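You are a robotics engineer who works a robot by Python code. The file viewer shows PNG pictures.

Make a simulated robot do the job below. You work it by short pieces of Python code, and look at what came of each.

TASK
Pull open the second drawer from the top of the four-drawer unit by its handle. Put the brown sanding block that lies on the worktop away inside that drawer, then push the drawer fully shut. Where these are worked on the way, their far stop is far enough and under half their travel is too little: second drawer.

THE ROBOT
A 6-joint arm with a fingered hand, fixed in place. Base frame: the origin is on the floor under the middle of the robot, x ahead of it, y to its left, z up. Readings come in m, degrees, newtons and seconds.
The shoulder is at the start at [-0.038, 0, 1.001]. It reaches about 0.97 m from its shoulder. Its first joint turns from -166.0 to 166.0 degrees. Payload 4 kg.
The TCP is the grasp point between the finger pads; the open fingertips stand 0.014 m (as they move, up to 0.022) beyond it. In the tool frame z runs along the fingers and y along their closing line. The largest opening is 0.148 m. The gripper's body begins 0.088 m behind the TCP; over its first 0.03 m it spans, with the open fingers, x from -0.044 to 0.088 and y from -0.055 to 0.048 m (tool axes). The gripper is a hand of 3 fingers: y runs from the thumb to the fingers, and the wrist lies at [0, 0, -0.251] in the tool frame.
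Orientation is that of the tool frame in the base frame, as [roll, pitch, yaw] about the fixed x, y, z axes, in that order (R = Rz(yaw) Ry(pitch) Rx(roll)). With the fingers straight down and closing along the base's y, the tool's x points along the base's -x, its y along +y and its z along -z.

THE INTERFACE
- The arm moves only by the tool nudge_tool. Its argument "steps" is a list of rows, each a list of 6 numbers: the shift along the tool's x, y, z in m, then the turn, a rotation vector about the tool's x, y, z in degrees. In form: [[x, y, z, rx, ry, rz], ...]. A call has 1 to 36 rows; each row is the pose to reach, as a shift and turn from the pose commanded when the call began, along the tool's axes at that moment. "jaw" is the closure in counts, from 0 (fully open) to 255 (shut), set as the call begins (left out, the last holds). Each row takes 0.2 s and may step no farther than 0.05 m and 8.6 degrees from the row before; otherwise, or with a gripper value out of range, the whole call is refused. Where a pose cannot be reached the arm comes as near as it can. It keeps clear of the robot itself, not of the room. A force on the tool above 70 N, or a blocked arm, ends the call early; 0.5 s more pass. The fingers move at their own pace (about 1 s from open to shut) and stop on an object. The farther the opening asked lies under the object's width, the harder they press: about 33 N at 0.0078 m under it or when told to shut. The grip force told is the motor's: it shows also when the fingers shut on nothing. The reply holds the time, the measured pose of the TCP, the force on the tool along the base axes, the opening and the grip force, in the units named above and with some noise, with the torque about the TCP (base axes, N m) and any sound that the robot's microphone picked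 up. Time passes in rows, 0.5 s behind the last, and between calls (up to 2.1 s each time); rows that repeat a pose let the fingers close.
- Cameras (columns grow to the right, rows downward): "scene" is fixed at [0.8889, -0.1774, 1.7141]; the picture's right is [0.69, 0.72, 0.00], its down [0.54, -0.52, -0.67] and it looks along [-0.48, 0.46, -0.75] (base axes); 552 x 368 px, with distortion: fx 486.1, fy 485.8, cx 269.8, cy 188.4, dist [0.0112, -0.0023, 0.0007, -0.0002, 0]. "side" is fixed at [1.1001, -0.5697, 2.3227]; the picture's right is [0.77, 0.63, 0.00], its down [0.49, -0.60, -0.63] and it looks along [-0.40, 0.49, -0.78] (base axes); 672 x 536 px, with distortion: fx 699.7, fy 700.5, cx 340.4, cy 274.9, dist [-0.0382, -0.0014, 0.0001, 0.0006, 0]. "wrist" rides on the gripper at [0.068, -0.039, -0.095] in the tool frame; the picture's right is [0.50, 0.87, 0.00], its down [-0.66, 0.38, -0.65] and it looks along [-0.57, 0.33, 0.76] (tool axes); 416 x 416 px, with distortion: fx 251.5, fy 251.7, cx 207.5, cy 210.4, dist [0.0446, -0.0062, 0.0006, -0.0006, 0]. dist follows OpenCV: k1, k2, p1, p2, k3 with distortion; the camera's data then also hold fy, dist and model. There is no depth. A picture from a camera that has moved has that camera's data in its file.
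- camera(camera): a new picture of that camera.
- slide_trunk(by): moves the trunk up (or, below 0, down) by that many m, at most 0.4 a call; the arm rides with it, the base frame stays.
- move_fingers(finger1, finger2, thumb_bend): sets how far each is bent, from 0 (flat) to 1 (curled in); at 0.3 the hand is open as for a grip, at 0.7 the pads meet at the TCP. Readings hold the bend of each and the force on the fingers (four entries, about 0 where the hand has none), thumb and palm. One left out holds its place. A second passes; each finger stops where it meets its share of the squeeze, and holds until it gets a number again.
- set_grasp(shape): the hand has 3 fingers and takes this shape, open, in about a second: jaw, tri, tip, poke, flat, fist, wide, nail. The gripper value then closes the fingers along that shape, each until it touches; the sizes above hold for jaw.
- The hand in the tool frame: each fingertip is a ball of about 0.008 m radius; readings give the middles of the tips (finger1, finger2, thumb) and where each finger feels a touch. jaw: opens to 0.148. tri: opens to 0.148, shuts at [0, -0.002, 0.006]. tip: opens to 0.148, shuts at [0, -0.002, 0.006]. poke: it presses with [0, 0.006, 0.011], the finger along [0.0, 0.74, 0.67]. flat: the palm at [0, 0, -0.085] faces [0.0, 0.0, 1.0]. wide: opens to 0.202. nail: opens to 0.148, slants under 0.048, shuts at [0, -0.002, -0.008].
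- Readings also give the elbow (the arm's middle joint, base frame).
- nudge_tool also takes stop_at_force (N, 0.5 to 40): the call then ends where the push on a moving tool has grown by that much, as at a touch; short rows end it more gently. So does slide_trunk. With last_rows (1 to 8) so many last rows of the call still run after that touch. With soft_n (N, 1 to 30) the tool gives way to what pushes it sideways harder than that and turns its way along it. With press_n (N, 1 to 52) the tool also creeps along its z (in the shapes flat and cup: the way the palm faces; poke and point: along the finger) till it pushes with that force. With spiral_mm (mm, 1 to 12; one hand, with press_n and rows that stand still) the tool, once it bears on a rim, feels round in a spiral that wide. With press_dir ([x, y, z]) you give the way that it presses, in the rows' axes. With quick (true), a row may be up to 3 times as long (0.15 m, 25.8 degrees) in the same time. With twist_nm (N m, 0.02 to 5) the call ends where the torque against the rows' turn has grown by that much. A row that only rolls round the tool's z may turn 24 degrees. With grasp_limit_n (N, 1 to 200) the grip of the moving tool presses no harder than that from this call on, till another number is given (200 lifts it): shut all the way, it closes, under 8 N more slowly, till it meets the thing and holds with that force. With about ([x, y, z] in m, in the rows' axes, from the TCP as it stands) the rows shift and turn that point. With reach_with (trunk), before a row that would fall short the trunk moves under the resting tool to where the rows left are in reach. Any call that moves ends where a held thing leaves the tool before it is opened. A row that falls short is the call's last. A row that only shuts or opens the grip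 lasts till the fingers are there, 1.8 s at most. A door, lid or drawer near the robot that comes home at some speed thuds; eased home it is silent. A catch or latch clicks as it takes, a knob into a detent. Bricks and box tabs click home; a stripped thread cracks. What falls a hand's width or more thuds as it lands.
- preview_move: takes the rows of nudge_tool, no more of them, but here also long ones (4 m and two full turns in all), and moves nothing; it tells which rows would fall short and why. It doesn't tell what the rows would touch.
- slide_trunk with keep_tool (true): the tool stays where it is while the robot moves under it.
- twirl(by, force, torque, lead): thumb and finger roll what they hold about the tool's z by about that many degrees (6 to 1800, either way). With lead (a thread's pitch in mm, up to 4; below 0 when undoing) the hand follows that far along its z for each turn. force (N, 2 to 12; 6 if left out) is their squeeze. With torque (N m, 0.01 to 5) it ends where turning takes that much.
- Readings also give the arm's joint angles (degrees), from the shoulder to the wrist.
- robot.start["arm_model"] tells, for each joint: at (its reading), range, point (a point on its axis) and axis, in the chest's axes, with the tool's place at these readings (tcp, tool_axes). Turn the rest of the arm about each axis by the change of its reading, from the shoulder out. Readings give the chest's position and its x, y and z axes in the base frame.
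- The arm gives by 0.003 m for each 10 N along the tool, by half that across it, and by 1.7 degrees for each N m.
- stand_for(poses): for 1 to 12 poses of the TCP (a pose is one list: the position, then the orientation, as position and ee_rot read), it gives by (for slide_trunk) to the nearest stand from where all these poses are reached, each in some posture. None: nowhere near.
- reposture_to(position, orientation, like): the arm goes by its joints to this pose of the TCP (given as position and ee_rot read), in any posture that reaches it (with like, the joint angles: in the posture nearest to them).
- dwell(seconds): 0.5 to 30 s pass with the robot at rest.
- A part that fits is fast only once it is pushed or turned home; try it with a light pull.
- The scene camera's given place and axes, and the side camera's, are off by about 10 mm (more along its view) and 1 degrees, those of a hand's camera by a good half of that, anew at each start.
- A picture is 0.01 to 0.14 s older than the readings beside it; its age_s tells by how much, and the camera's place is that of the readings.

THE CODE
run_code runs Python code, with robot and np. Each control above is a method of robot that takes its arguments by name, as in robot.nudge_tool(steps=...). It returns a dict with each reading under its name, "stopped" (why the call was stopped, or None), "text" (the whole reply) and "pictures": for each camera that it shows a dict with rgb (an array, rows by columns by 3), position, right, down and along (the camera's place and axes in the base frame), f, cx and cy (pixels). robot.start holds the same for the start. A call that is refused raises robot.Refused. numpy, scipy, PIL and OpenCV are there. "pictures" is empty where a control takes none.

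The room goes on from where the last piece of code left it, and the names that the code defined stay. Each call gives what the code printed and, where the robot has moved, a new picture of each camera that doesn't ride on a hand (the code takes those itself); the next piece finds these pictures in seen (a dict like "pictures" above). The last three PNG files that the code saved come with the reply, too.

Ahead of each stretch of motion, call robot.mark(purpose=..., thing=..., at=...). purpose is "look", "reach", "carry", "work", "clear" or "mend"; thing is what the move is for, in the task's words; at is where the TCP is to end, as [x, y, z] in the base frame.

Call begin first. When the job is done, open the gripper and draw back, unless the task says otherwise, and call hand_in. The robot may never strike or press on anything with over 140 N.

Request:
begin()

```text
The code runs in /workdir/runs/start0.
time: 0.0
position: [0.441, 0.0629, 1.1817]
ee_rot: [-179.9, -0.1, 180.0]
ft_force: [-0.9, 0.5, -0.4]
torque: [-0.03, 0.01, -0.01]
opening: 0.148
grasp_force: 0.1
shape: jaw
bend: [0.3, 0.3, 0.3]
finger forces: [0.0, 0.0, 0.0, 0.1, 0.1, 0.0]
fingertips: [[0.0709, 0.0408, 0.0057], [-0.0704, 0.0414, 0.0063], [-0.0001, -0.0818, 0.006]]
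joint angles: [-9.3, 5.9, 0.0, 65.1, -1.8, 97.8, -81.1]
elbow: [0.1084, 0.0123, 1.3491]
trunk travel left (down, up): [-0.15, 0.167]
chest position: [-0.0673, -0.0003, 1.0066]
chest axes: [[0.9806, -0.0002, -0.196], [0.0002, 1.0, 0.0], [0.196, 0.0, 0.9806]]
at 0 s; pictures: scene, side
```

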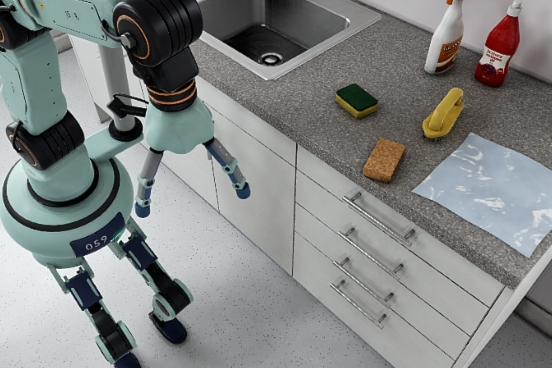

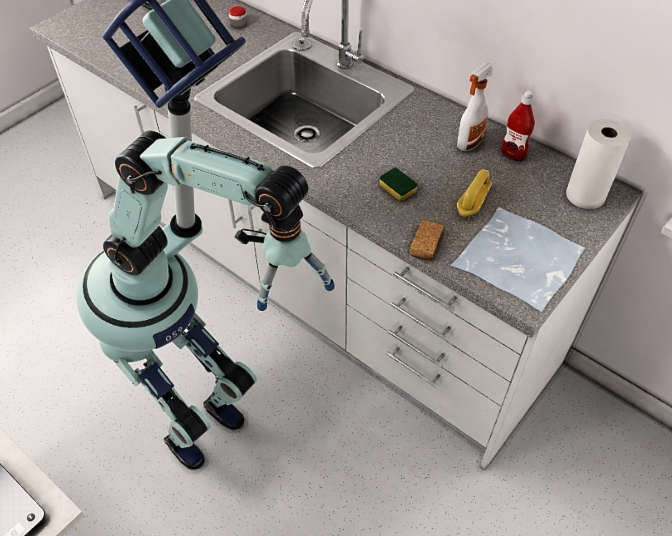

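```python
import cv2, json
from PIL import Image
S=robot.start
for k,v in S.items():
    if k not in('pictures',): print(k, v)
for n,p in S['pictures'].items():
    print(n,{k:v for k,v in p.items() if k!='rgb'})
def save(img,name,box=None,s=3):
    im=Image.fromarray(np.asarray(img).astype(np.uint8))
    if box: im=im.crop(box)
    im=im.resize((int(im.width*s),int(im.height*s)),Image.BICUBIC); im.save(name)
save(S['pictures']['scene']['rgb'],'scene0.png',(276,60,552,368),4)
save(S['pictures']['side']['rgb'],'side0.png',(320,150,620,480),4)
w=robot.camera(camera='wrist')
print({k:v for k,v in w['pictures']['wrist'].items() if k!='rgb'})
save(w['pictures']['wrist']['rgb'],'wrist0.png',None,2)
```

```text
stopped None
text time: 0.0
position: [0.441, 0.0629, 1.1817]
ee_rot: [-179.9, -0.1, 180.0]
ft_force: [-0.9, 0.5, -0.4]
torque: [-0.03, 0.01, -0.01]
opening: 0.148
grasp_force: 0.1
shape: jaw
bend: [0.3, 0.3, 0.3]
finger forces: [0.0, 0.0, 0.0, 0.1, 0.1, 0.0]
fingertips: [[0.0709, 0.0408, 0.0057], [-0.0704, 0.0414, 0.0063], [-0.0001, -0.0818, 0.006]]
joint angles: [-9.3, 5.9, 0.0, 65.1, -1.8, 97.8, -81.1]
elbow: [0.1084, 0.0123, 1.3491]
trunk travel left (down, up): [-0.15, 0.167]
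chest position: [-0.0673, -0.0003, 1.0066]
chest axes: [[0.9806, -0.0002, -0.196], [0.0002, 1.0, 0.0], [0.196, 0.0, 0.9806]]
time 0.0
position [0.441, 0.0629, 1.1817]
ee_rot [-179.9, -0.1, 180.0]
ft_force [-0.9, 0.5, -0.4]
torque [-0.03, 0.01, -0.01]
opening 0.148
grasp_force 0.1
shape jaw
bend [0.3, 0.3, 0.3]
finger forces [0.0, 0.0, 0.0, 0.1, 0.1, 0.0]
fingertips [[0.0709, 0.0408, 0.0057], [-0.0704, 0.0414, 0.0063], [-0.0001, -0.0818, 0.006]]
joint angles [-9.3, 5.9, 0.0, 65.1, -1.8, 97.8, -81.1]
elbow [0.1084, 0.0123, 1.3491]
trunk travel left (down, up) [-0.15, 0.167]
chest position [-0.0673, -0.0003, 1.0066]
chest axes [[0.9806, -0.0002, -0.196], [0.0002, 1.0, 0.0], [0.196, 0.0, 0.9806]]
arm_model {'at': [-9.32, 5.92, 0.0, 65.06, -1.84, 97.83, -81.09], 'range': [[-164.0, 164.0], [-84.0, 118.0], [0.0, 0.0], [2.0, 147.0], [-164.0, 164.0], [-115.0, 115.0], [-172.0, 172.0]], 'point': [[0.03, 0.0, -0.1675], [0.03, 0.0, 0.0], [0.0414, 0.0019, 0.1117], [0.1054, 0.0124, 0.3685], [0.1964, 0.0273, 0.4405], [0.4156, 0.0633, 0.5171], [0.4294, 0.0633, 0.4484]], 'axis': [[0.0, 0.0, -1.0], [-0.162, 0.9868, 0.0], [0.0, 0.0, 0.0], [-0.162, 0.9868, 0.0], [0.9329, 0.1532, 0.3259], [-0.1516, 0.988, -0.0304], [0.1965, -0.0001, -0.9805]], 'slides': [False, False, False, False, False, False, False], 'tcp': [0.4649, 0.0633, 0.2713], 'tool_axes': [[-0.9805, 0.0002, -0.1965], [0.0002, 1.0, 0.0], [0.1965, -0.0001, -0.9805]]}
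scene {'position': array([ 0.8889, -0.1774,  1.7141]), 'right': array([0.6899, 0.7239, 0.    ]), 'down': array([ 0.5404, -0.515 , -0.6654]), 'along': array([-0.4817,  0.4591, -0.7465]), 'f': 486.1, 'cx': 269.8, 'cy': 188.4, 'fy': 485.8, 'dist': array([ 0.0112, -0.0023,  0.0007, -0.0002,  0.    ]), 'model': 'radial', 'age_s': 0.028}
wrist {'position': array([0.3759, 0.022 , 1.2774]), 'right': array([-5.010e-01,  8.654e-01, -4.000e-04]), 'down': array([0.6542, 0.3791, 0.6544]), 'along': array([ 0.5666,  0.3276, -0.7561]), 'f': 251.5, 'cx': 207.5, 'cy': 210.4, 'fy': 251.7, 'dist': array([ 0.0446, -0.0062,  0.0006, -0.0006,  0.    ]), 'model': 'radial', 'age_s': 0.033}
side {'position': array([ 1.1001, -0.5697,  2.3227]), 'right': array([0.7734, 0.6339, 0.    ]), 'down': array([ 0.4933, -0.6018, -0.6281]), 'along': array([-0.3982,  0.4858, -0.7781]), 'f': 699.7, 'cx': 340.4, 'cy': 274.9, 'fy': 700.5, 'dist': array([-0.0382, -0.0014,  0.0001,  0.0006,  0.    ]), 'model': 'radial', 'age_s': 0.021}
{'position': array([0.3759, 0.022 , 1.2774]), 'right': array([-5.010e-01,  8.654e-01, -4.000e-04]), 'down': array([0.6542, 0.3791, 0.6544]), 'along': array([ 0.5666,  0.3276, -0.7561]), 'f': 251.5, 'cx': 207.5, 'cy': 210.4, 'fy': 251.7, 'dist': array([ 0.0446, -0.0062,  0.0006, -0.0006,  0.    ]), 'model': 'radial', 'age_s': 0.033}
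at 0 s; pictures: scene0.png, side0.png, wrist0.png
```

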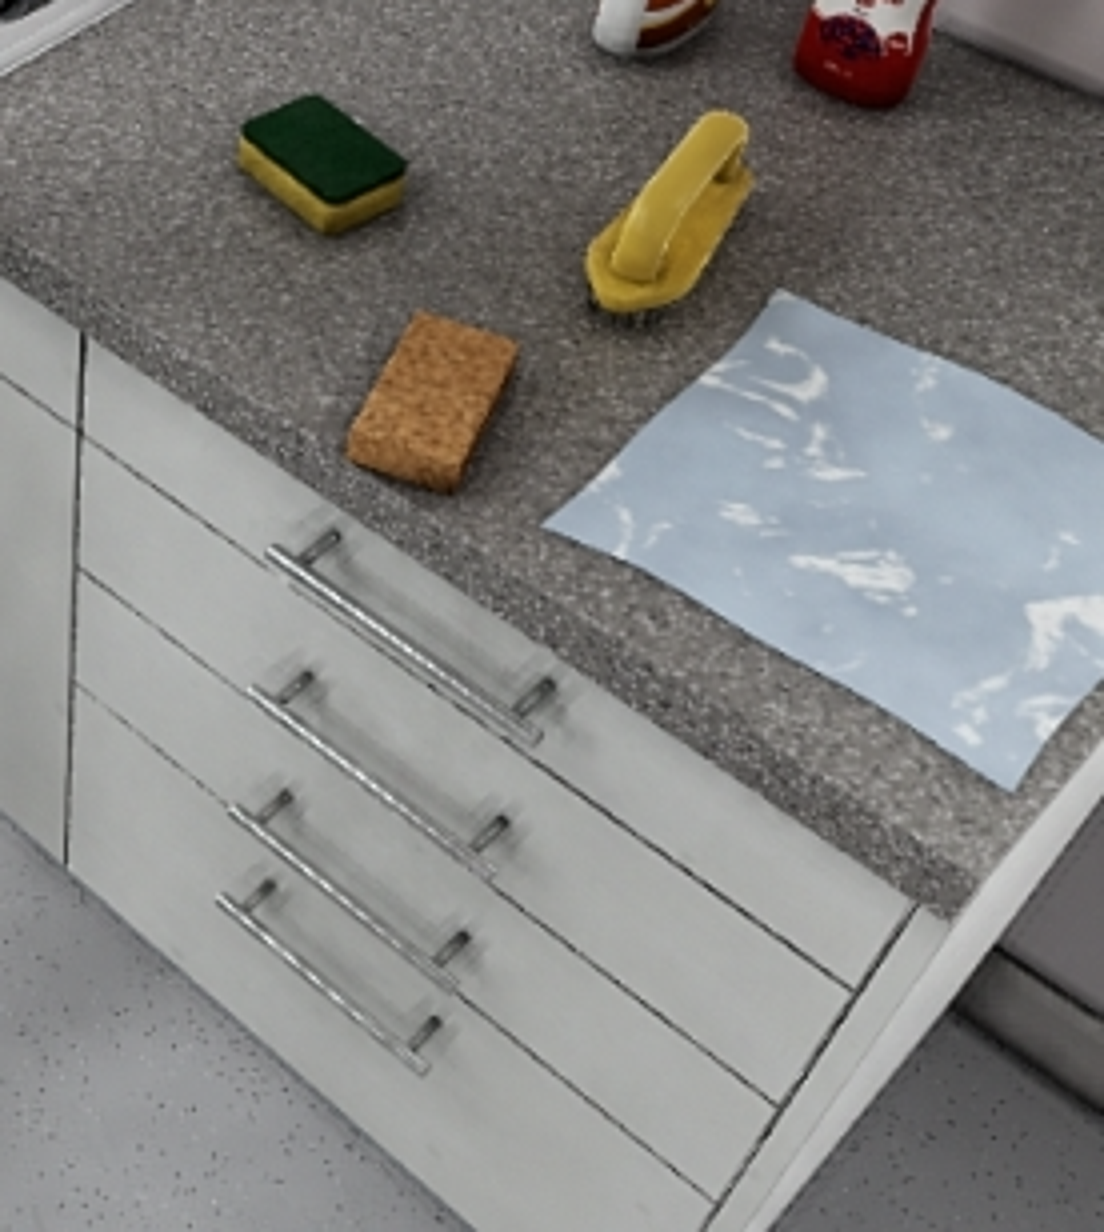

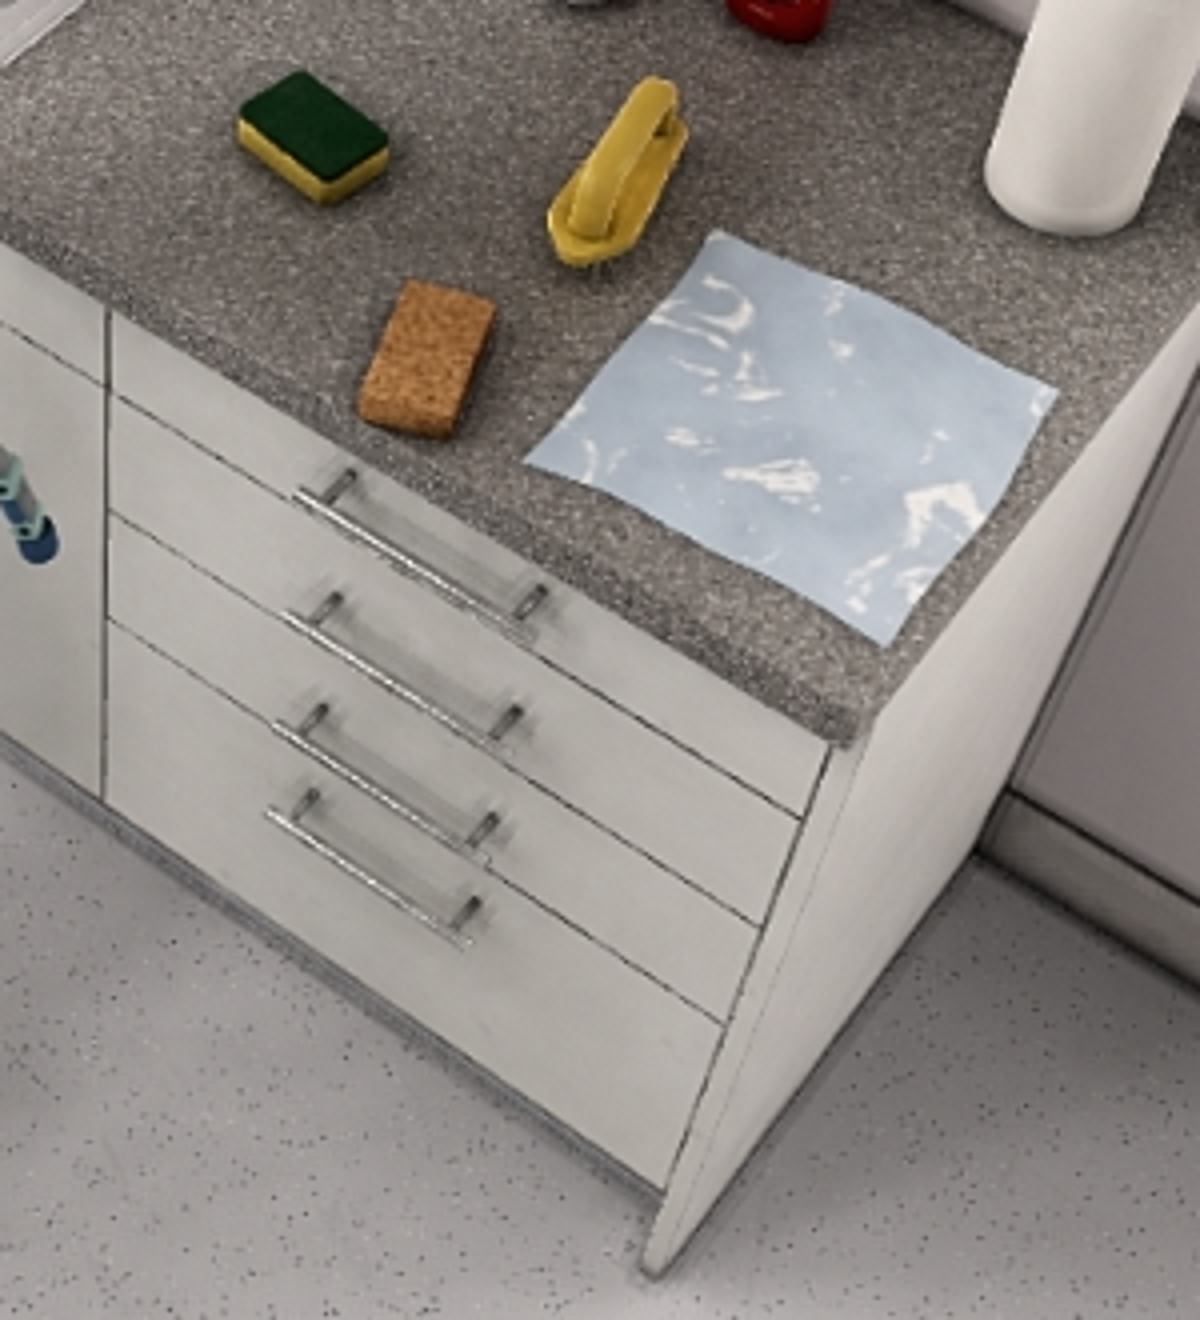

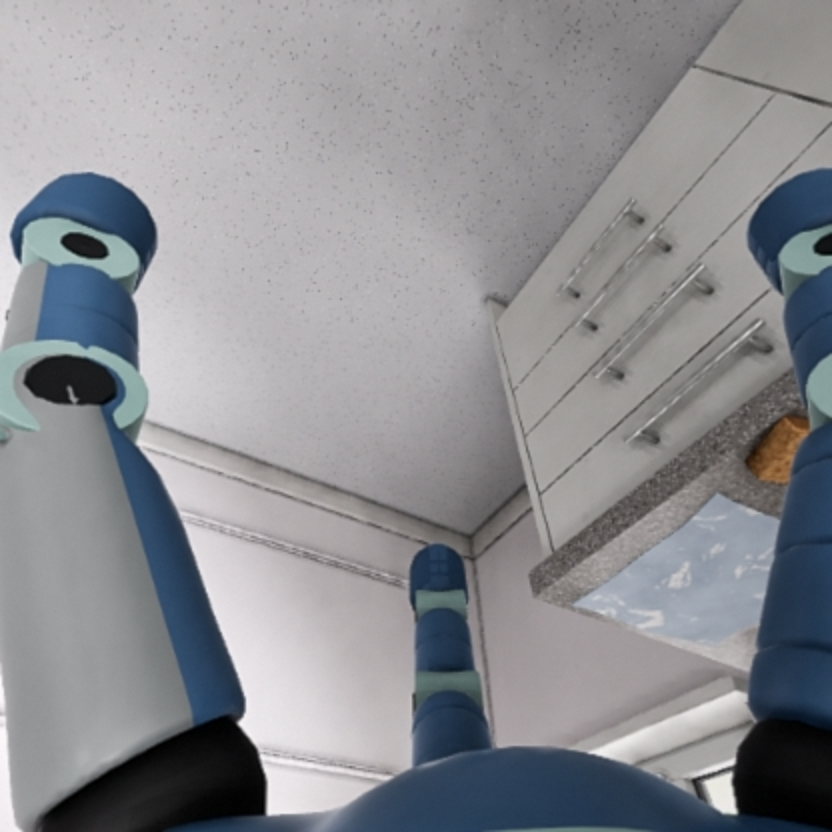

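```python
from PIL import ImageDraw
from scipy.spatial.transform import Rotation as Rot
from scipy.optimize import least_squares
def crop(img,name,box,s=6,step=10,pts=None):
    im=Image.fromarray(np.asarray(img).astype(np.uint8)).crop(box)
    im=im.resize((int(im.width*s),int(im.height*s)),Image.LANCZOS)
    d=ImageDraw.Draw(im)
    for x in range((box[0]//step+1)*step,box[2],step):
        X=(x-box[0]+.5)*s; d.line([X,0,X,8],fill=(255,0,0)); d.text((X+2,8),str(x),fill=(255,0,0))
    for y in range((box[1]//step+1)*step,box[3],step):
        Y=(y-box[1]+.5)*s; d.line([0,Y,8,Y],fill=(255,0,0)); d.text((10,Y-4),str(y),fill=(255,0,0))
    if pts is not None:
        for p in pts:
            X=(p[0]-box[0]+.5)*s;Y=(p[1]-box[1]+.5)*s
            d.line([X-5,Y,X+5,Y],fill=(0,255,255)); d.line([X,Y-5,X,Y+5],fill=(0,255,255))
    im.save(name)
def proj(c,P):
    P=np.atleast_2d(np.array(P,float))-c['position']
    z=P@c['along'];x=P@c['right']/z;y=P@c['down']/z
    k1,k2,p1,p2,k3=c['dist'];r2=x*x+y*y;g=1+k1*r2+k2*r2*r2+k3*r2**3
    xd=x*g+2*p1*x*y+p2*(r2+2*x*x);yd=y*g+p1*(r2+2*y*y)+2*p2*x*y
    return np.stack([c['f']*xd+c['cx'],c['fy']*yd+c['cy']],1)
def ray(c,uv):
    K=np.array([[c['f'],0,c['cx']],[0,c['fy'],c['cy']],[0,0,1]])
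    x,y=cv2.undistortPoints(np.array([[uv]],float),K,np.array(c['dist']))[0,0]
    d=c['along']+x*c['right']+y*c['down'];return d/np.linalg.norm(d)
def tri(obs):
    A=np.zeros((3,3));b=np.zeros(3)
    for c,uv in obs:
        d=ray(c,uv);M=np.eye(3)-np.outer(d,d);A+=M;b+=M@c['position']
    P=np.linalg.solve(A,b)
    return P,[np.round(proj(c,P)[0]-uv,1) for c,uv in obs]
def onplane(c,uv,ax,val):
    d=ray(c,uv);t=(val-c['position'][ax])/d[ax];return c['position']+t*d
np.set_printoptions(precision=4,suppress=True,linewidth=160)
C0=S['pictures']
crop(C0['scene']['rgb'],'a.png',(320,125,440,340),7)
crop(C0['side']['rgb'],'b.png',(370,210,480,395),8)
crop(C0['wrist']['rgb'],'c.png',(236,20,416,320),5)
```

```text
at 0 s; pictures: a.png, b.png, c.png
```

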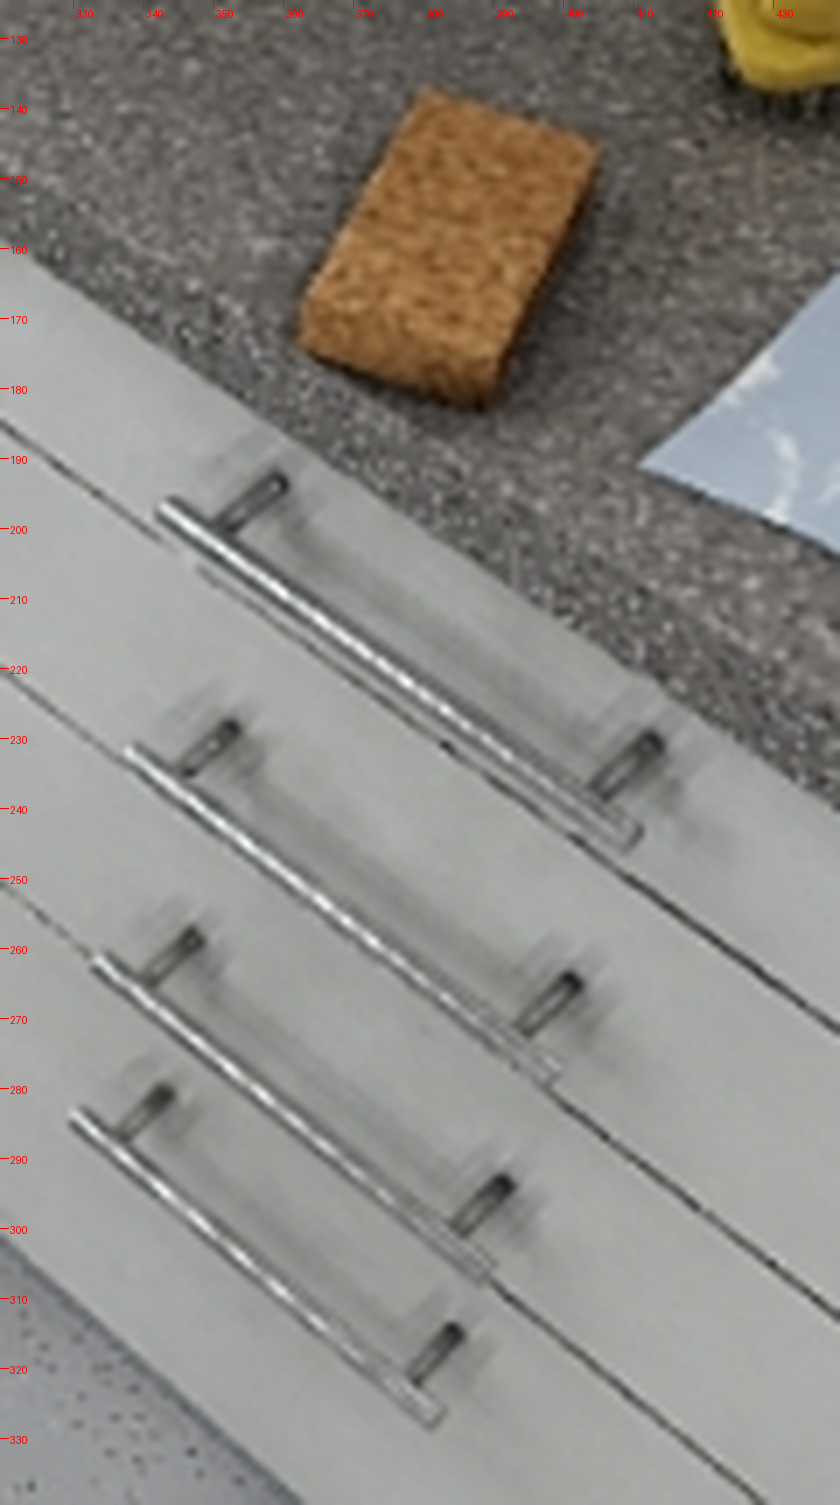

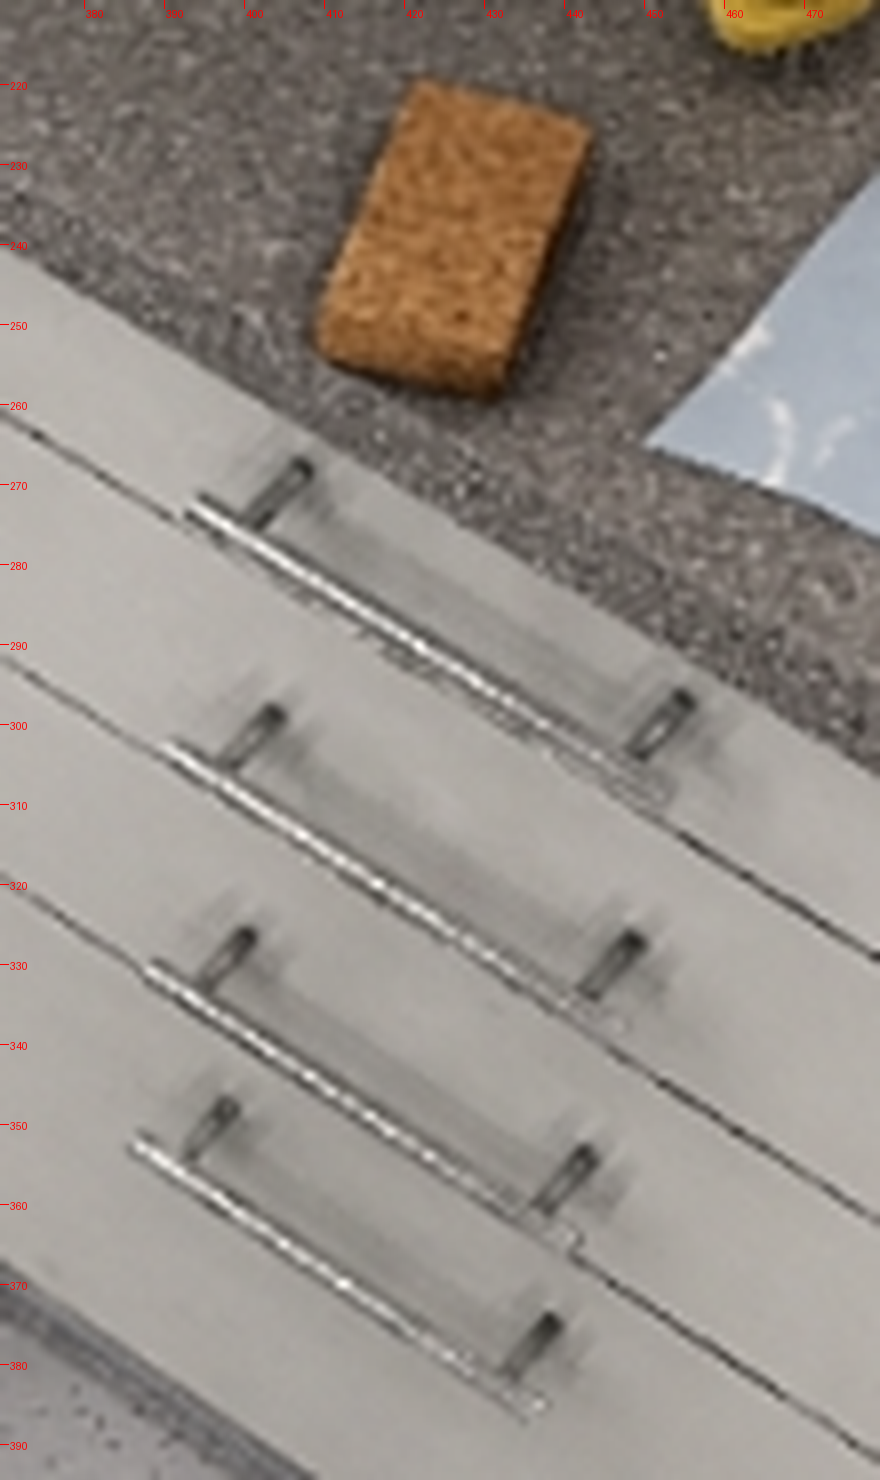

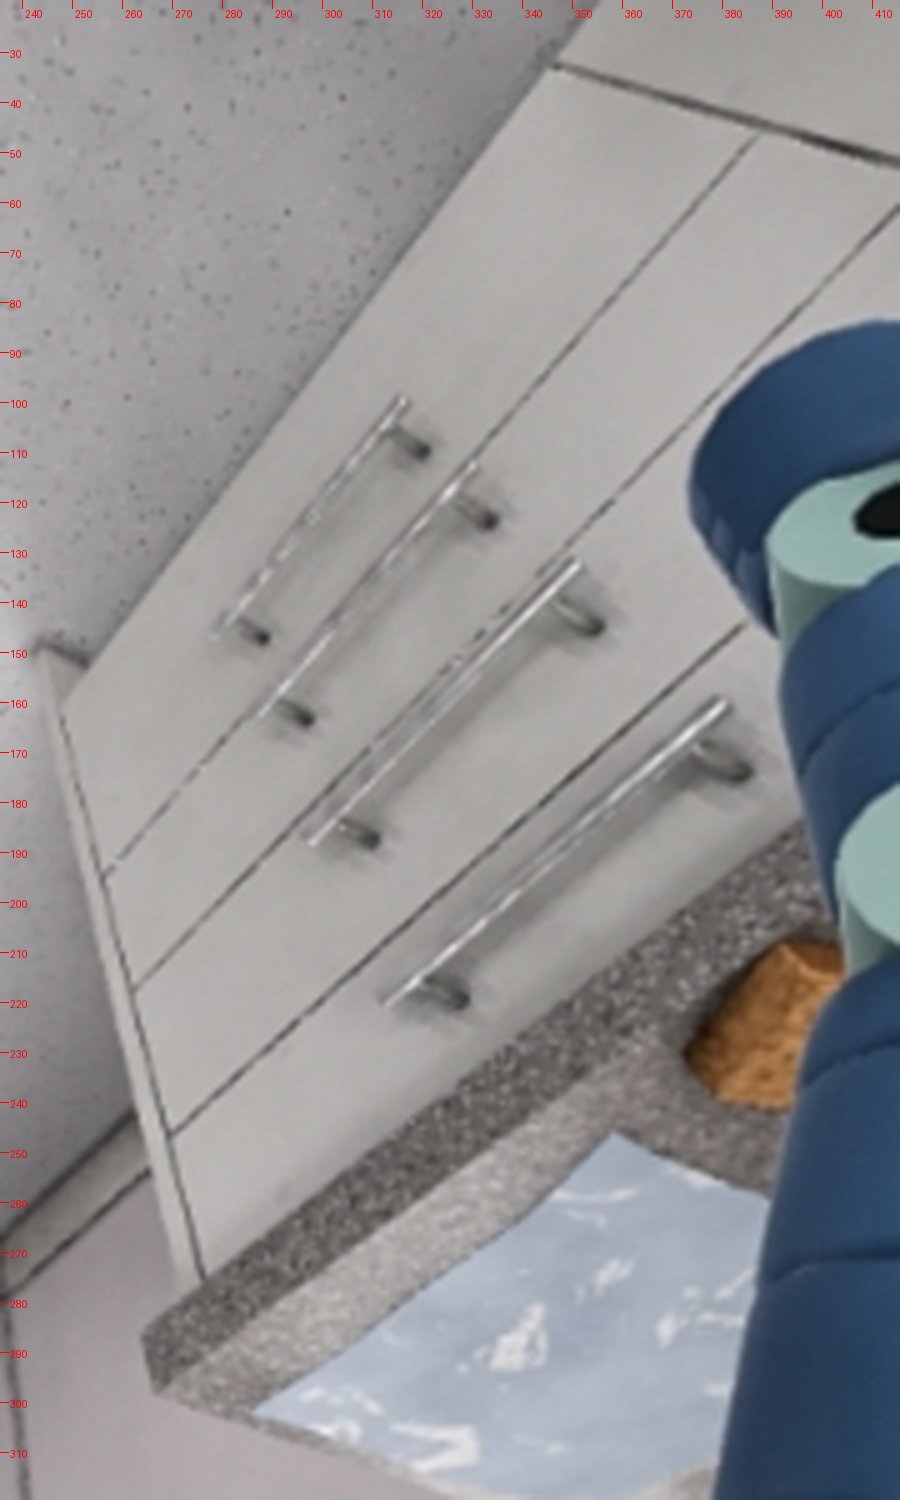

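```python
def uz(box,s): return lambda X,Y:(box[0]+X/s-.5,box[1]+Y/s-.5)
a=uz((320,125),7);b=uz((370,210),8);c=uz((236,20),5)
F={}
nm=['f1L','f1R','f2L','f2R','f3L','f3R','f4L','f4R','e1L','e1R','e2L','e2R','e3L','e3R','e4L','e4R','cloth']
A=[(277,484),(651,743),(230,730),(570,983),(191,938),(502,1186),(162,1096),(452,1335),(163,506),(634,840),(128,751),(553,1077),(97,961),(487,1273),(74,1115),(436,1418),(640,464)]
B=[(301,468),(683,699),(273,714),(633,941),(245,937),(586,1155),(227,1107),(549,1323),(193,505),(668,798),(168,748),(622,1027),(148,968),(573,1242),(135,1142),(540,1410),(645,441)]
Cc=[(742,770),(461,999),(595,626),(372,839),(489,520),(306,717),(422,450),(261,637),(724,703),(385,1002),(577,563),(308,842),(474,466),(262,714),(404,400),(215,635),(614,1132)]
for n,p,q,r in zip(nm,A,B,Cc):
    F[n]={'scene':a(*p),'side':b(*q),'w0':c(*r)}
cams={'scene':C0['scene'],'side':C0['side'],'w0':C0['wrist']}
for n,o in F.items():
    P,e=tri([(cams[k],np.array(v)) for k,v in o.items()]);print(n,P,*e)
def Rof(rpy): return Rot.from_euler('xyz',rpy,degrees=True).as_matrix()
R0=Rof(S['ee_rot']);tips=np.array(S['position'])+np.array(S['fingertips'])@R0.T
print(tips)
crop(C0['scene']['rgb'],'a.png',(110,90,270,240),7,pts=proj(C0['scene'],tips))
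crop(C0['side']['rgb'],'b.png',(230,210,360,330),8,pts=proj(C0['side'],tips))
crop(C0['wrist']['rgb'],'c.png',(0,0,416,416),2.5,step=20,pts=proj(C0['wrist'],tips))
```

```text
f1L [0.4498 0.5398 0.7779] [-4.5  1.1] [3.4 0.5] [2.6 1.1]
f1R [0.614  0.5355 0.784 ] [-5.1  1.3] [3.3 0.4] [1.9 1.5]
f2L [0.4516 0.5374 0.6341] [-4.5  0.9] [3.2 0.9] [2.4 1.3]
f2R [0.6154 0.5344 0.6387] [-5.1  1.1] [3.2 0.7] [1.8 1.5]
f3L [0.4533 0.5344 0.4911] [-4.9  1. ] [3.2 1. ] [2.3 1.5]
f3R [0.616  0.5333 0.4934] [-5.4  0.7] [3.2 1.1] [1.8 1.7]
f4L [0.4543 0.5343 0.3665] [-4.9  0.5] [3.  1.3] [2.  1.6]
f4R [0.6175 0.5304 0.3733] [-5.6  0.5] [3.2 1.1] [1.7 1.7]
e1L [0.4308 0.4989 0.7814] [-4.2  1.4] [3.1 0.4] [2.9 1.2]
e1R [0.634  0.4965 0.7873] [-5.2  1. ] [ 3.5 -0.1] [1.1 1.1]
e2L [0.4318 0.4979 0.6368] [-4.8  1.1] [3.3 0.9] [2.7 1.4]
e2R [0.635  0.4969 0.643 ] [-5.   0.2] [3.2 1. ] [1.4 1.3]
e3L [0.434  0.4961 0.4946] [-4.8  0.5] [3.3 1. ] [2.  1.3]
e3R [0.6322 0.5054 0.4843] [-5.3 -0.2] [3.7 0.7] [0.8 1. ]
e4L [0.4359 0.4949 0.3717] [-4.9  0.7] [3.  0.9] [2.  1.6]
e4R [0.6353 0.4993 0.3675] [-5.4  0.3] [3.3 0.9] [1.3 1.4]
cloth [0.5815 0.5345 0.9005] [-4.8  1.5] [3.3 0. ] [2.  1.4]
[[ 0.3701  0.1037  1.1761]
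 [ 0.5114  0.1043  1.1752]
 [ 0.4411 -0.0189  1.1758]]
at 0 s; pictures: a.png, b.png, c.png
```

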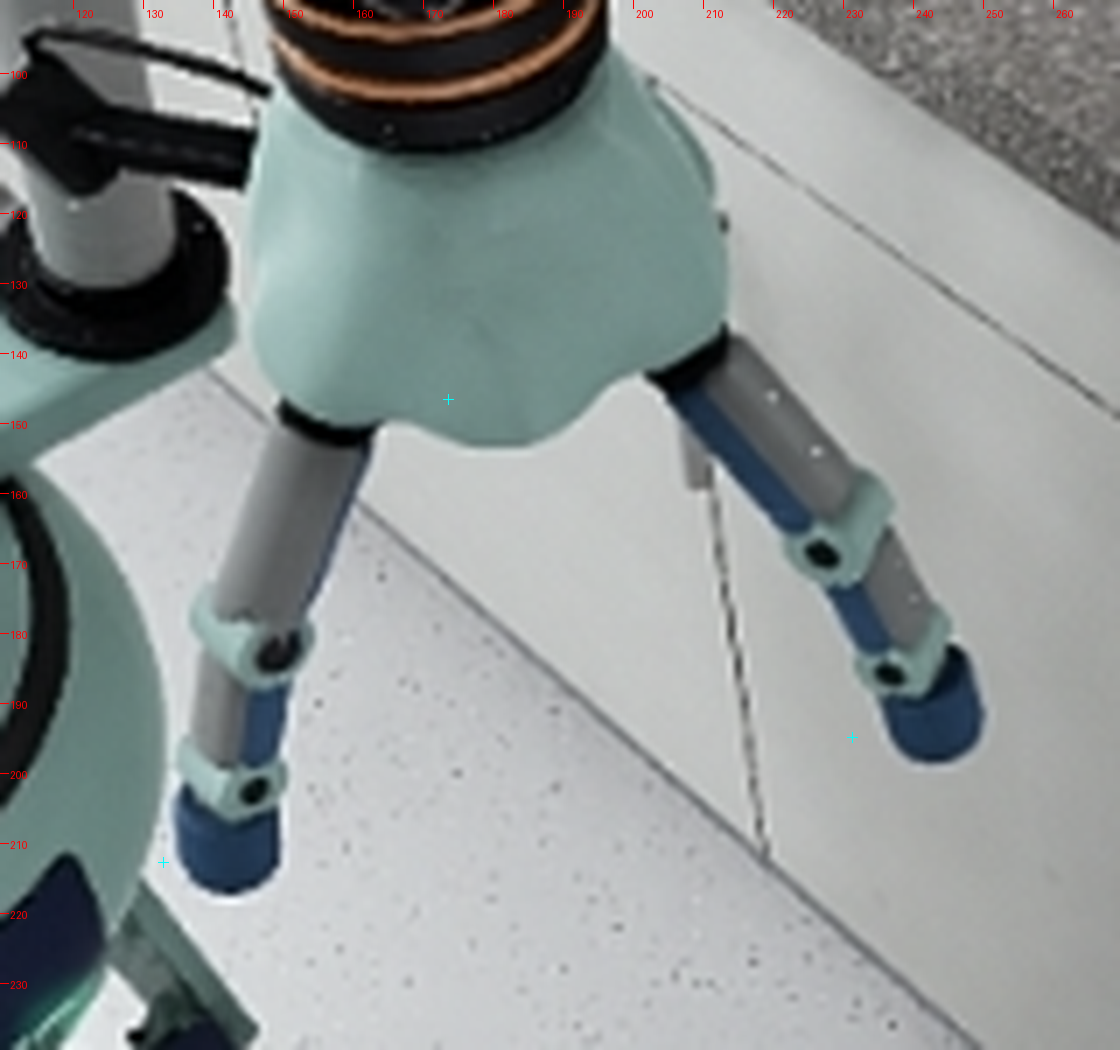

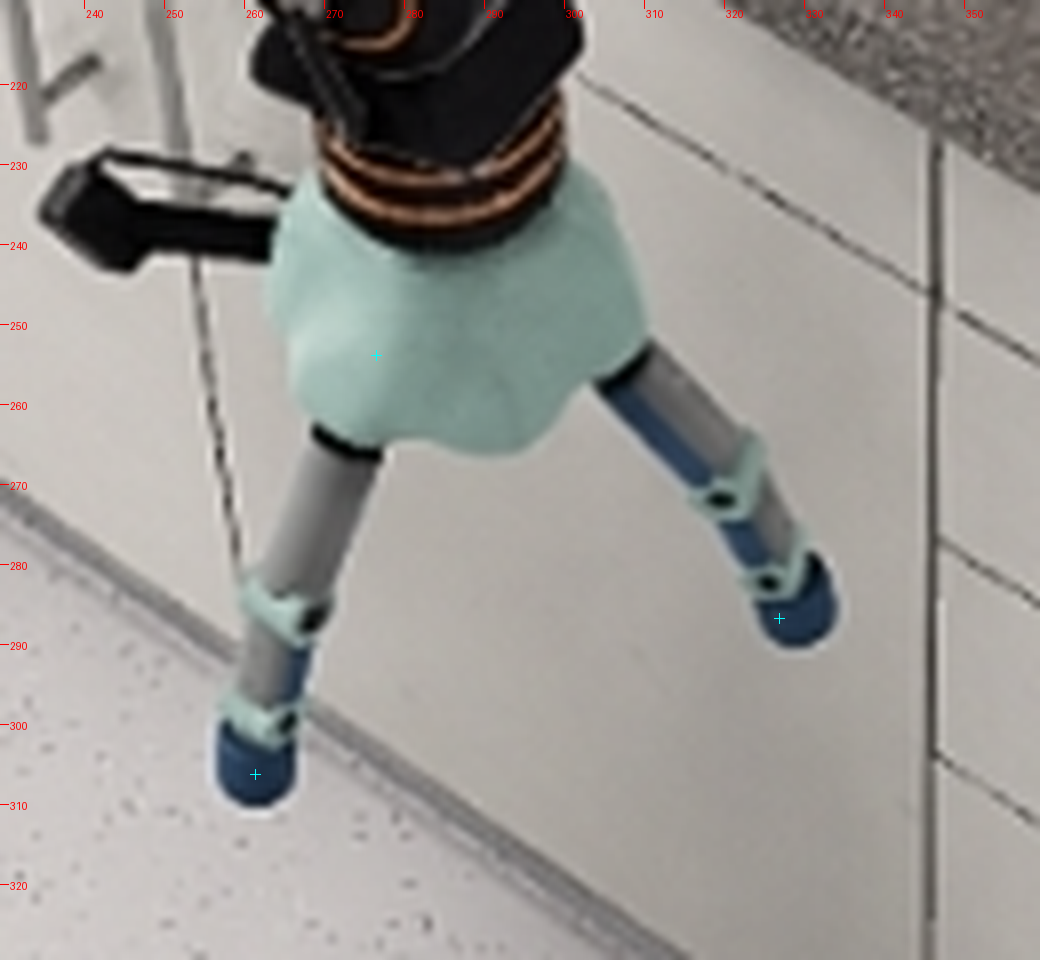

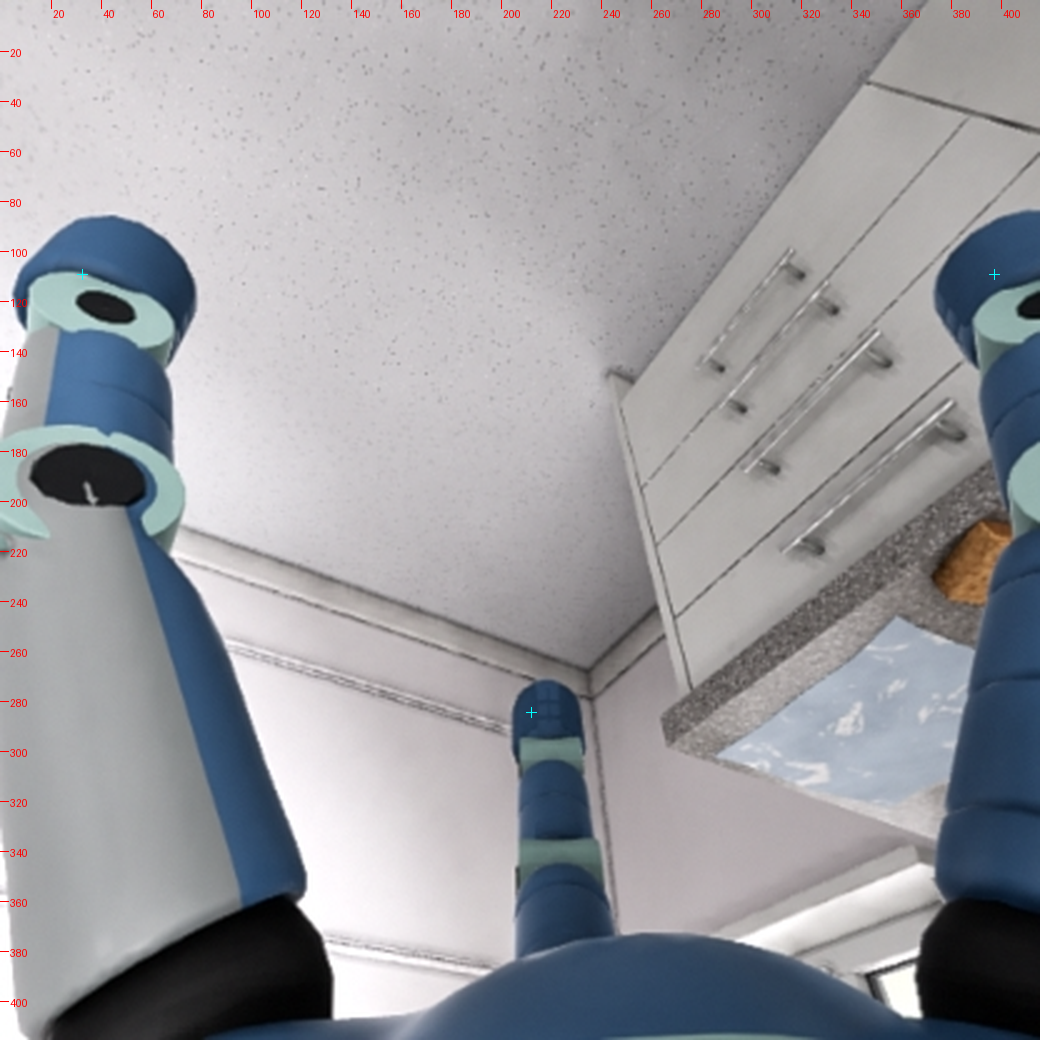

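```python
a4=uz((276,60),4);b4=uz((320,150),4)
for n,p in dict(g1L=(81,431),g2L=(78,570),g3L=(75,681),g4L=(67,866),g1R=(852,991),g2R=(779,1107),g3R=(718,1203)).items(): F.setdefault(n,{})['scene']=a4(*p)
for n,p in dict(g1L=(108,390),g2L=(107,510),g3L=(106,616),g4L=(103,800),g1R=(801,819),g2R=(762,929),g3R=(726,1027),g4R=(664,1192)).items(): F.setdefault(n,{})['side']=b4(*p)
for n,p in dict(g3L=(762,129),g4L=(553,66),g1R=(170,1137),g2R=(133,992),g3R=(103,879),g4R=(60,711)).items(): F.setdefault(n,{})['w0']=c(*p)
F['cloth2']={'scene':a4(1011,791),'side':b4(886,646),'w0':c(250,1410)}
F['cloth3']={'scene':a4(779,290),'side':b4(716,230)}
a7=uz((110,90),7);b8=uz((230,210),8);c25=uz((0,0),2.5)
known=[('scene',tips[2],a7(229,852),1.0),('scene',tips[1],a7(935,720),1.0),('side',tips[2],b8(256,773),.7),('side',tips[1],b8(798,614),.7),
       ('w0',tips[1],c25(548,712),2.),('w0',tips[2],c25(105,285),5.)]
def adj(c,d):
    R=Rot.from_rotvec(d[3:]).as_matrix();o=dict(c)
    o['position']=c['position']+d[:3]
    for k in('right','down','along'):o[k]=R@c[k]
    return o
def adjw(c,d):
    M=np.stack([c['right'],c['down'],c['along']],1)
    return adj(c,np.r_[M@d[:3],M@d[3:]])
free=['cloth','cloth2','cloth3']
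def model(m):
    xc,y0,th,pa,eb,dd,z1,z2,z3,z4,hw,g1,g2,g3,g4=m[:15]
    ex=np.array([np.cos(th),np.sin(th),0]);ey=np.array([-np.sin(th),np.cos(th),0]);O=np.array([xc,y0,0]);ez=np.array([0,0,1.])
    P={}
    for i,(z,g) in enumerate(zip((z1,z2,z3,z4),(g1,g2,g3,g4)),1):
        for s,sg in(('L',-1),('R',1)):
            P[f'f{i}{s}']=O+sg*pa*ex+z*ez-0.002*ey
            P[f'e{i}{s}']=O+sg*eb*ex+z*ez-dd*ey
            P[f'g{i}{s}']=O+sg*hw*ex+g*ez
    for i,n in enumerate(free):P[n]=m[15+3*i:18+3*i]
    return P
def getcams(x):
    out={}
    for k,c in cams.items():
        d=x[:6] if k=='scene' else x[6:12] if k=='side' else x[12:18]
        out[k]=adjw(c,d)
    return out
def res(x):
    cs=getcams(x);P=model(x[18:]);r=[]
    for n,o in F.items():
        for k,uv in o.items(): r+=list((proj(cs[k],P[n])[0]-uv)/0.6)
    for k,p,uv,s in known: r+=list((proj(cs[k],p)[0]-uv)/s)
    sg=np.array([.007,.007,.012]+[np.radians(.7)]*3)
    r+=list(x[:6]/sg)+list(x[6:12]/sg)+list(x[12:18]/(sg*.55))
    r+=[(P['cloth'][2]-P['cloth2'][2])/.003,(P['cloth'][2]-P['cloth3'][2])/.003]
    return np.array(r)
x0=np.r_[np.zeros(18),.533,.535,0,.08,.1,.038,.78,.636,.49,.37,.3,.71,.57,.43,.12,.58,.53,.9,.83,.53,.9,.58,.77,.9]
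sol=least_squares(res,x0,loss='soft_l1');x=sol.x
sd=np.sqrt(np.diag(np.linalg.inv(sol.jac.T@sol.jac)))
print(sol.cost,len(sol.fun));print(x[:18].reshape(3,6));print(x[18:]);print(sd[18:])
cs=getcams(x)
for k,p,uv,s in known: print(k,proj(cs[k],p)[0]-uv)
for n,p,q in [('fl',(424,91),(417,77)),('fr',(601,147),(594,126)),('nl',(303,305),(318,310)),('nr',(490,360),(503,352)),('nlb',(298,348),(316,356)),('nrb',(484,409),(498,401))]:
    print(n,*tri([(cs['scene'],np.array(a(*p))),(cs['side'],np.array(b(*q)))]))
```

```text
25.7646349098972 186
[[-0.0054  0.0067  0.013   0.0043 -0.0161  0.0056]
 [-0.0013 -0.003   0.0265 -0.0033 -0.0018 -0.002 ]
 [-0.0033  0.0001 -0.003   0.0051  0.0034  0.0061]]
[0.5257 0.5148 0.0016 0.0793 0.0983 0.0375 0.7976 0.6551 0.5118 0.3892 0.2968 0.7264 0.5825 0.4419 0.1622 0.5741 0.5123 0.9113 0.8296 0.5319 0.9111 0.5607
 0.7704 0.9113]
[0.0029 0.0063 0.0053 0.001  0.0012 0.0008 0.0058 0.0075 0.0094 0.011  0.0035 0.0068 0.0086 0.0103 0.0141 0.0031 0.0061 0.0046 0.0053 0.0065 0.0048 0.0045
 0.0098 0.0055]
scene [ 0.4467 -0.0607]
scene [-0.8765  0.2585]
side [ 0.3422 -0.2142]
side [-0.7493 -0.0922]
w0 [-2.5114 -0.0142]
w0 [3.3004 1.0137]
fl [0.4341 0.5791 0.9328] [array([-0., -0.]), array([ 0., -0.])]
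fr [0.4939 0.5946 0.9372] [array([0.2, 0.1]), array([-0.2, -0.1])]
nl [0.4644 0.4819 0.9225] [array([ 0., -0.]), array([-0., -0.])]
nr [0.5206 0.5057 0.9219] [array([0.3, 0.1]), array([-0.3, -0.1])]
nlb [0.4773 0.4629 0.9262] [array([-0., -0.]), array([ 0., -0.])]
nrb [0.5303 0.4903 0.9186] [array([0.1, 0. ]), array([-0.1, -0.1])]
at 0 s; pictures: none, as the robot has not moved
```

```python
def rpy(R): return list(np.round(Rot.from_matrix(R).as_euler('xyz',degrees=True),3))
Rdown=np.diag([-1.,1,-1])
def Rx(d): return Rot.from_euler('x',d,degrees=True).as_matrix()
def Ry(d): return Rot.from_euler('y',d,degrees=True).as_matrix()
def Rz(d): return Rot.from_euler('z',d,degrees=True).as_matrix()
def pose(p,R): return [float(v) for v in list(p)+rpy(R)]
for al in (0,15,30):
    R=Rx(90-al)@Rdown
    r=robot.stand_for(poses=[pose([.526,y,.655],R) for y in(.48,.35,.15,.08)]);print(al,r['text'])
for yaw in (17-90,17+90):
    R=Rz(yaw)@Rdown
    r=robot.stand_for(poses=[pose([.48,.54,z],R) for z in(.925,1.0)]);print(yaw,r['text'])
    r=robot.stand_for(poses=[pose([.48,.33,z],R) for z in(.62,.8,1.0)]);print(yaw,r['text'])
for z in (0.938,0.932):
  print(z)
  for n,p,q in [('fl',(424,91),(417,77)),('fr',(601,147),(594,126)),('nl',(303,305),(318,310)),('nr',(490,360),(503,352))]:
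    print(n,onplane(cs['scene'],a(*p),2,z),onplane(cs['side'],b(*q),2,z))
for n,p,q in [('nlb',(298,348),(316,356)),('nrb',(484,409),(498,401))]:
    print(n,onplane(cs['scene'],a(*p),2,.91),onplane(cs['side'],b(*q),2,.91))
```

```text
0 by: -0.1
15 by: -0.1
30 by: -0.1
-73 by: None
-73 by: 0.1
107 by: None
107 by: 0.1
0.938
fl [0.4372 0.5741 0.938 ] [0.4365 0.5748 0.938 ]
fr [0.4939 0.5936 0.938 ] [0.4947 0.594  0.938 ]
nl [0.4727 0.4687 0.938 ] [0.4715 0.4703 0.938 ]
nr [0.5275 0.4913 0.938 ] [0.5278 0.4936 0.938 ]
0.932
fl [0.4336 0.58   0.932 ] [0.4336 0.5798 0.932 ]
fr [0.4908 0.5996 0.932 ] [0.4921 0.5991 0.932 ]
nl [0.4695 0.4737 0.932 ] [0.4688 0.4748 0.932 ]
nr [0.5247 0.4966 0.932 ] [0.5253 0.4983 0.932 ]
nlb [0.4688 0.4764 0.91  ] [0.47   0.4748 0.91  ]
nrb [0.5262 0.4976 0.91  ] [0.527  0.4969 0.91  ]
at 0 s; pictures: scene, side
```

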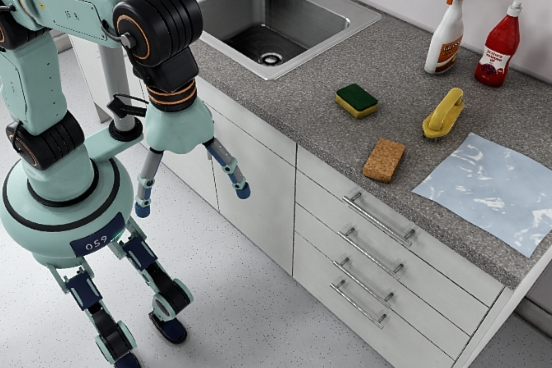

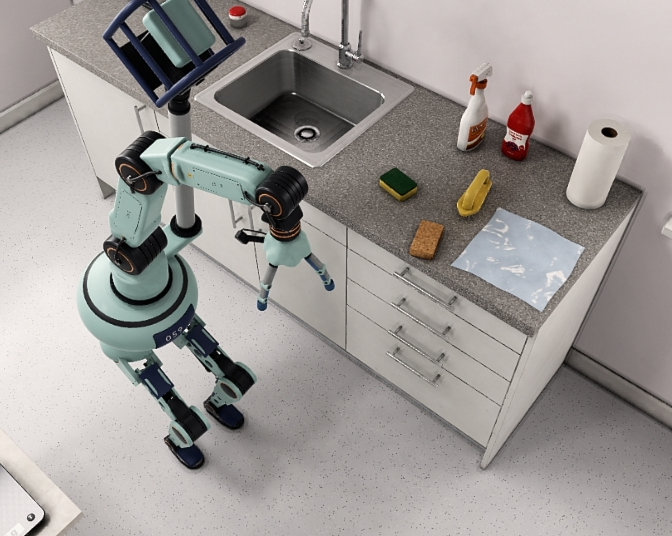

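```python
AM=S['arm_model'];at=np.array(AM['at']);pts_=np.array(AM['point']);axs=np.array(AM['axis']);rng=np.array(AM['range'])
def fk(q,chest):
    cp,cR=chest
    R=np.eye(3);t=np.zeros(3);J=[]
    for i in range(7):
        J.append(cp+cR@(R@pts_[i]+t))
        if i==2: continue
        Ri=Rot.from_rotvec(axs[i]/np.linalg.norm(axs[i])*np.radians(q[i]-at[i])).as_matrix()
        t=R@(pts_[i]-Ri@pts_[i])+t;R=R@Ri
    return cp+cR@(R@np.array(AM['tcp'])+t), cR@R@np.array(AM['tool_axes']).T, np.array(J)
def chest_of(r): return np.array(r['chest position']),np.array(r['chest axes']).T
ch0=chest_of(S)
print(fk(at,ch0))
idx=[0,1,3,4,5,6]
def ik(p,R,q0,chest):
    def f(v):
        q=np.zeros(7);q[idx]=v;pp,RR,_=fk(q,chest)
        return np.r_[pp-p,0.3*Rot.from_matrix(RR@R.T).as_rotvec()]
    s=least_squares(f,np.clip(np.array(q0)[idx],rng[idx,0]+.01,rng[idx,1]-.01),bounds=(rng[idx,0],rng[idx,1]))
    q=np.zeros(7);q[idx]=s.x;return q,np.linalg.norm(s.fun)
print(np.linalg.norm(pts_[3]-pts_[1]),np.linalg.norm(pts_[5]-pts_[3]))
def path(p0,R0,p1,R1,n):
    rv=Rot.from_matrix(R0.T@R1).as_rotvec()
    return [(p0+(p1-p0)*s,R0@Rot.from_rotvec(rv*s).as_matrix()) for s in np.linspace(0,1,n+1)[1:]]
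for al in(0,15,30,40):
  for dz in (0,-.1):
    ch=(ch0[0]+[0,0,dz],ch0[1]);R=Rx(90-al)@Rdown;q=at.copy()
    for p,RR in path(np.array(S['position']),R0,np.array([.526,.4,.655]),R,10): q,e=ik(p,RR,q,ch)
    print('al',al,'dz',dz)
    for y in(.485,.33,.18,.10):
        q,e=ik(np.array([.526,y,.655]),R,q,ch);print('  ',y,np.round(q),round(e,4))
```

```text
(array([0.4418, 0.0629, 1.1815]), array([[-1.    ,  0.0004,  0.0005],
       [ 0.0004,  1.    , -0.0001],
       [-0.0005, -0.    , -1.    ]]), array([[-0.0707, -0.0003,  0.8365],
       [-0.0379, -0.0003,  1.0007],
       [-0.0048,  0.0016,  1.108 ],
       [ 0.1083,  0.0121,  1.3473],
       [ 0.2116,  0.027 ,  1.4001],
       [ 0.4416,  0.0629,  1.4322],
       [ 0.4417,  0.0629,  1.3621]]))
0.3763391688357724 0.3477021857854794
al 0 dz 0
   0.485 [ -21.   90.    0.   41.  104.   74. -143.] 0.0
   0.33 [  -7.   82.    0.   58.   96.   85. -152.] 0.0
   0.18 [   6.   82.    0.   59.   85.   94. -152.] 0.0
   0.1 [  14.   84.    0.   53.   80.   99. -149.] 0.0
al 0 dz -0.1
   0.485 [ -21.   72.    0.   61.  105.   75. -147.] 0.0
   0.33 [  -8.   67.    0.   74.   96.   85. -152.] 0.0
   0.18 [   7.   66.    0.   75.   85.   94. -153.] 0.0
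   0.1 [  14.   68.    0.   70.   79.   99. -151.] 0.0
al 15 dz 0
   0.485 [ -22.   78.    0.   54.   96.   62. -142.] 0.0
   0.33 [  -8.   72.    0.   69.   89.   72. -151.] 0.0
   0.18 [   6.   71.    0.   70.   79.   80. -153.] 0.0
   0.1 [  13.   73.    0.   66.   73.   85. -151.] 0.0
al 15 dz -0.1
   0.485 [ -22.   64.    0.   68.   96.   61. -141.] 0.0
   0.33 [  -9.   58.    0.   81.   89.   71. -148.] 0.0
   0.18 [   6.   57.    0.   82.   78.   81. -150.] 0.0
   0.1 [  14.   59.    0.   78.   72.   86. -149.] 0.0
al 30 dz 0
   0.485 [ -24.   71.    0.   60.   83.   49. -133.] 0.0
   0.33 [ -11.   64.    0.   76.   82.   57. -145.] 0.0
   0.18 [   4.   63.    0.   78.   72.   66. -149.] 0.0
   0.1 [  11.   64.    0.   75.   67.   71. -149.] 0.0
al 30 dz -0.1
   0.485 [ -25.   58.    0.   69.   81.   49. -128.] 0.0
   0.33 [ -11.   51.    0.   84.   79.   58. -140.] 0.0
   0.18 [   4.   50.    0.   86.   70.   68. -144.] 0.0
   0.1 [  11.   51.    0.   83.   65.   73. -145.] 0.0
al 40 dz 0
   0.485 [ -26.   67.    0.   60.   70.   42. -120.] 0.0
   0.33 [ -13.   60.    0.   78.   74.   48. -137.] 0.0
   0.18 [   1.   58.    0.   82.   67.   56. -144.] 0.0
   0.1 [   9.   58.    0.   80.   62.   62. -146.] 0.0
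al 40 dz -0.1
   0.485 [ -27.   55.    0.   67.   66.   43. -113.] 0.0
   0.33 [ -14.   47.    0.   84.   69.   50. -130.] 0.0
   0.18 [   1.   45.    0.   88.   64.   59. -138.] 0.0
   0.1 [   9.   46.    0.   86.   59.   65. -140.] 0.0
at 0 s; pictures: none, as the robot has not moved
```

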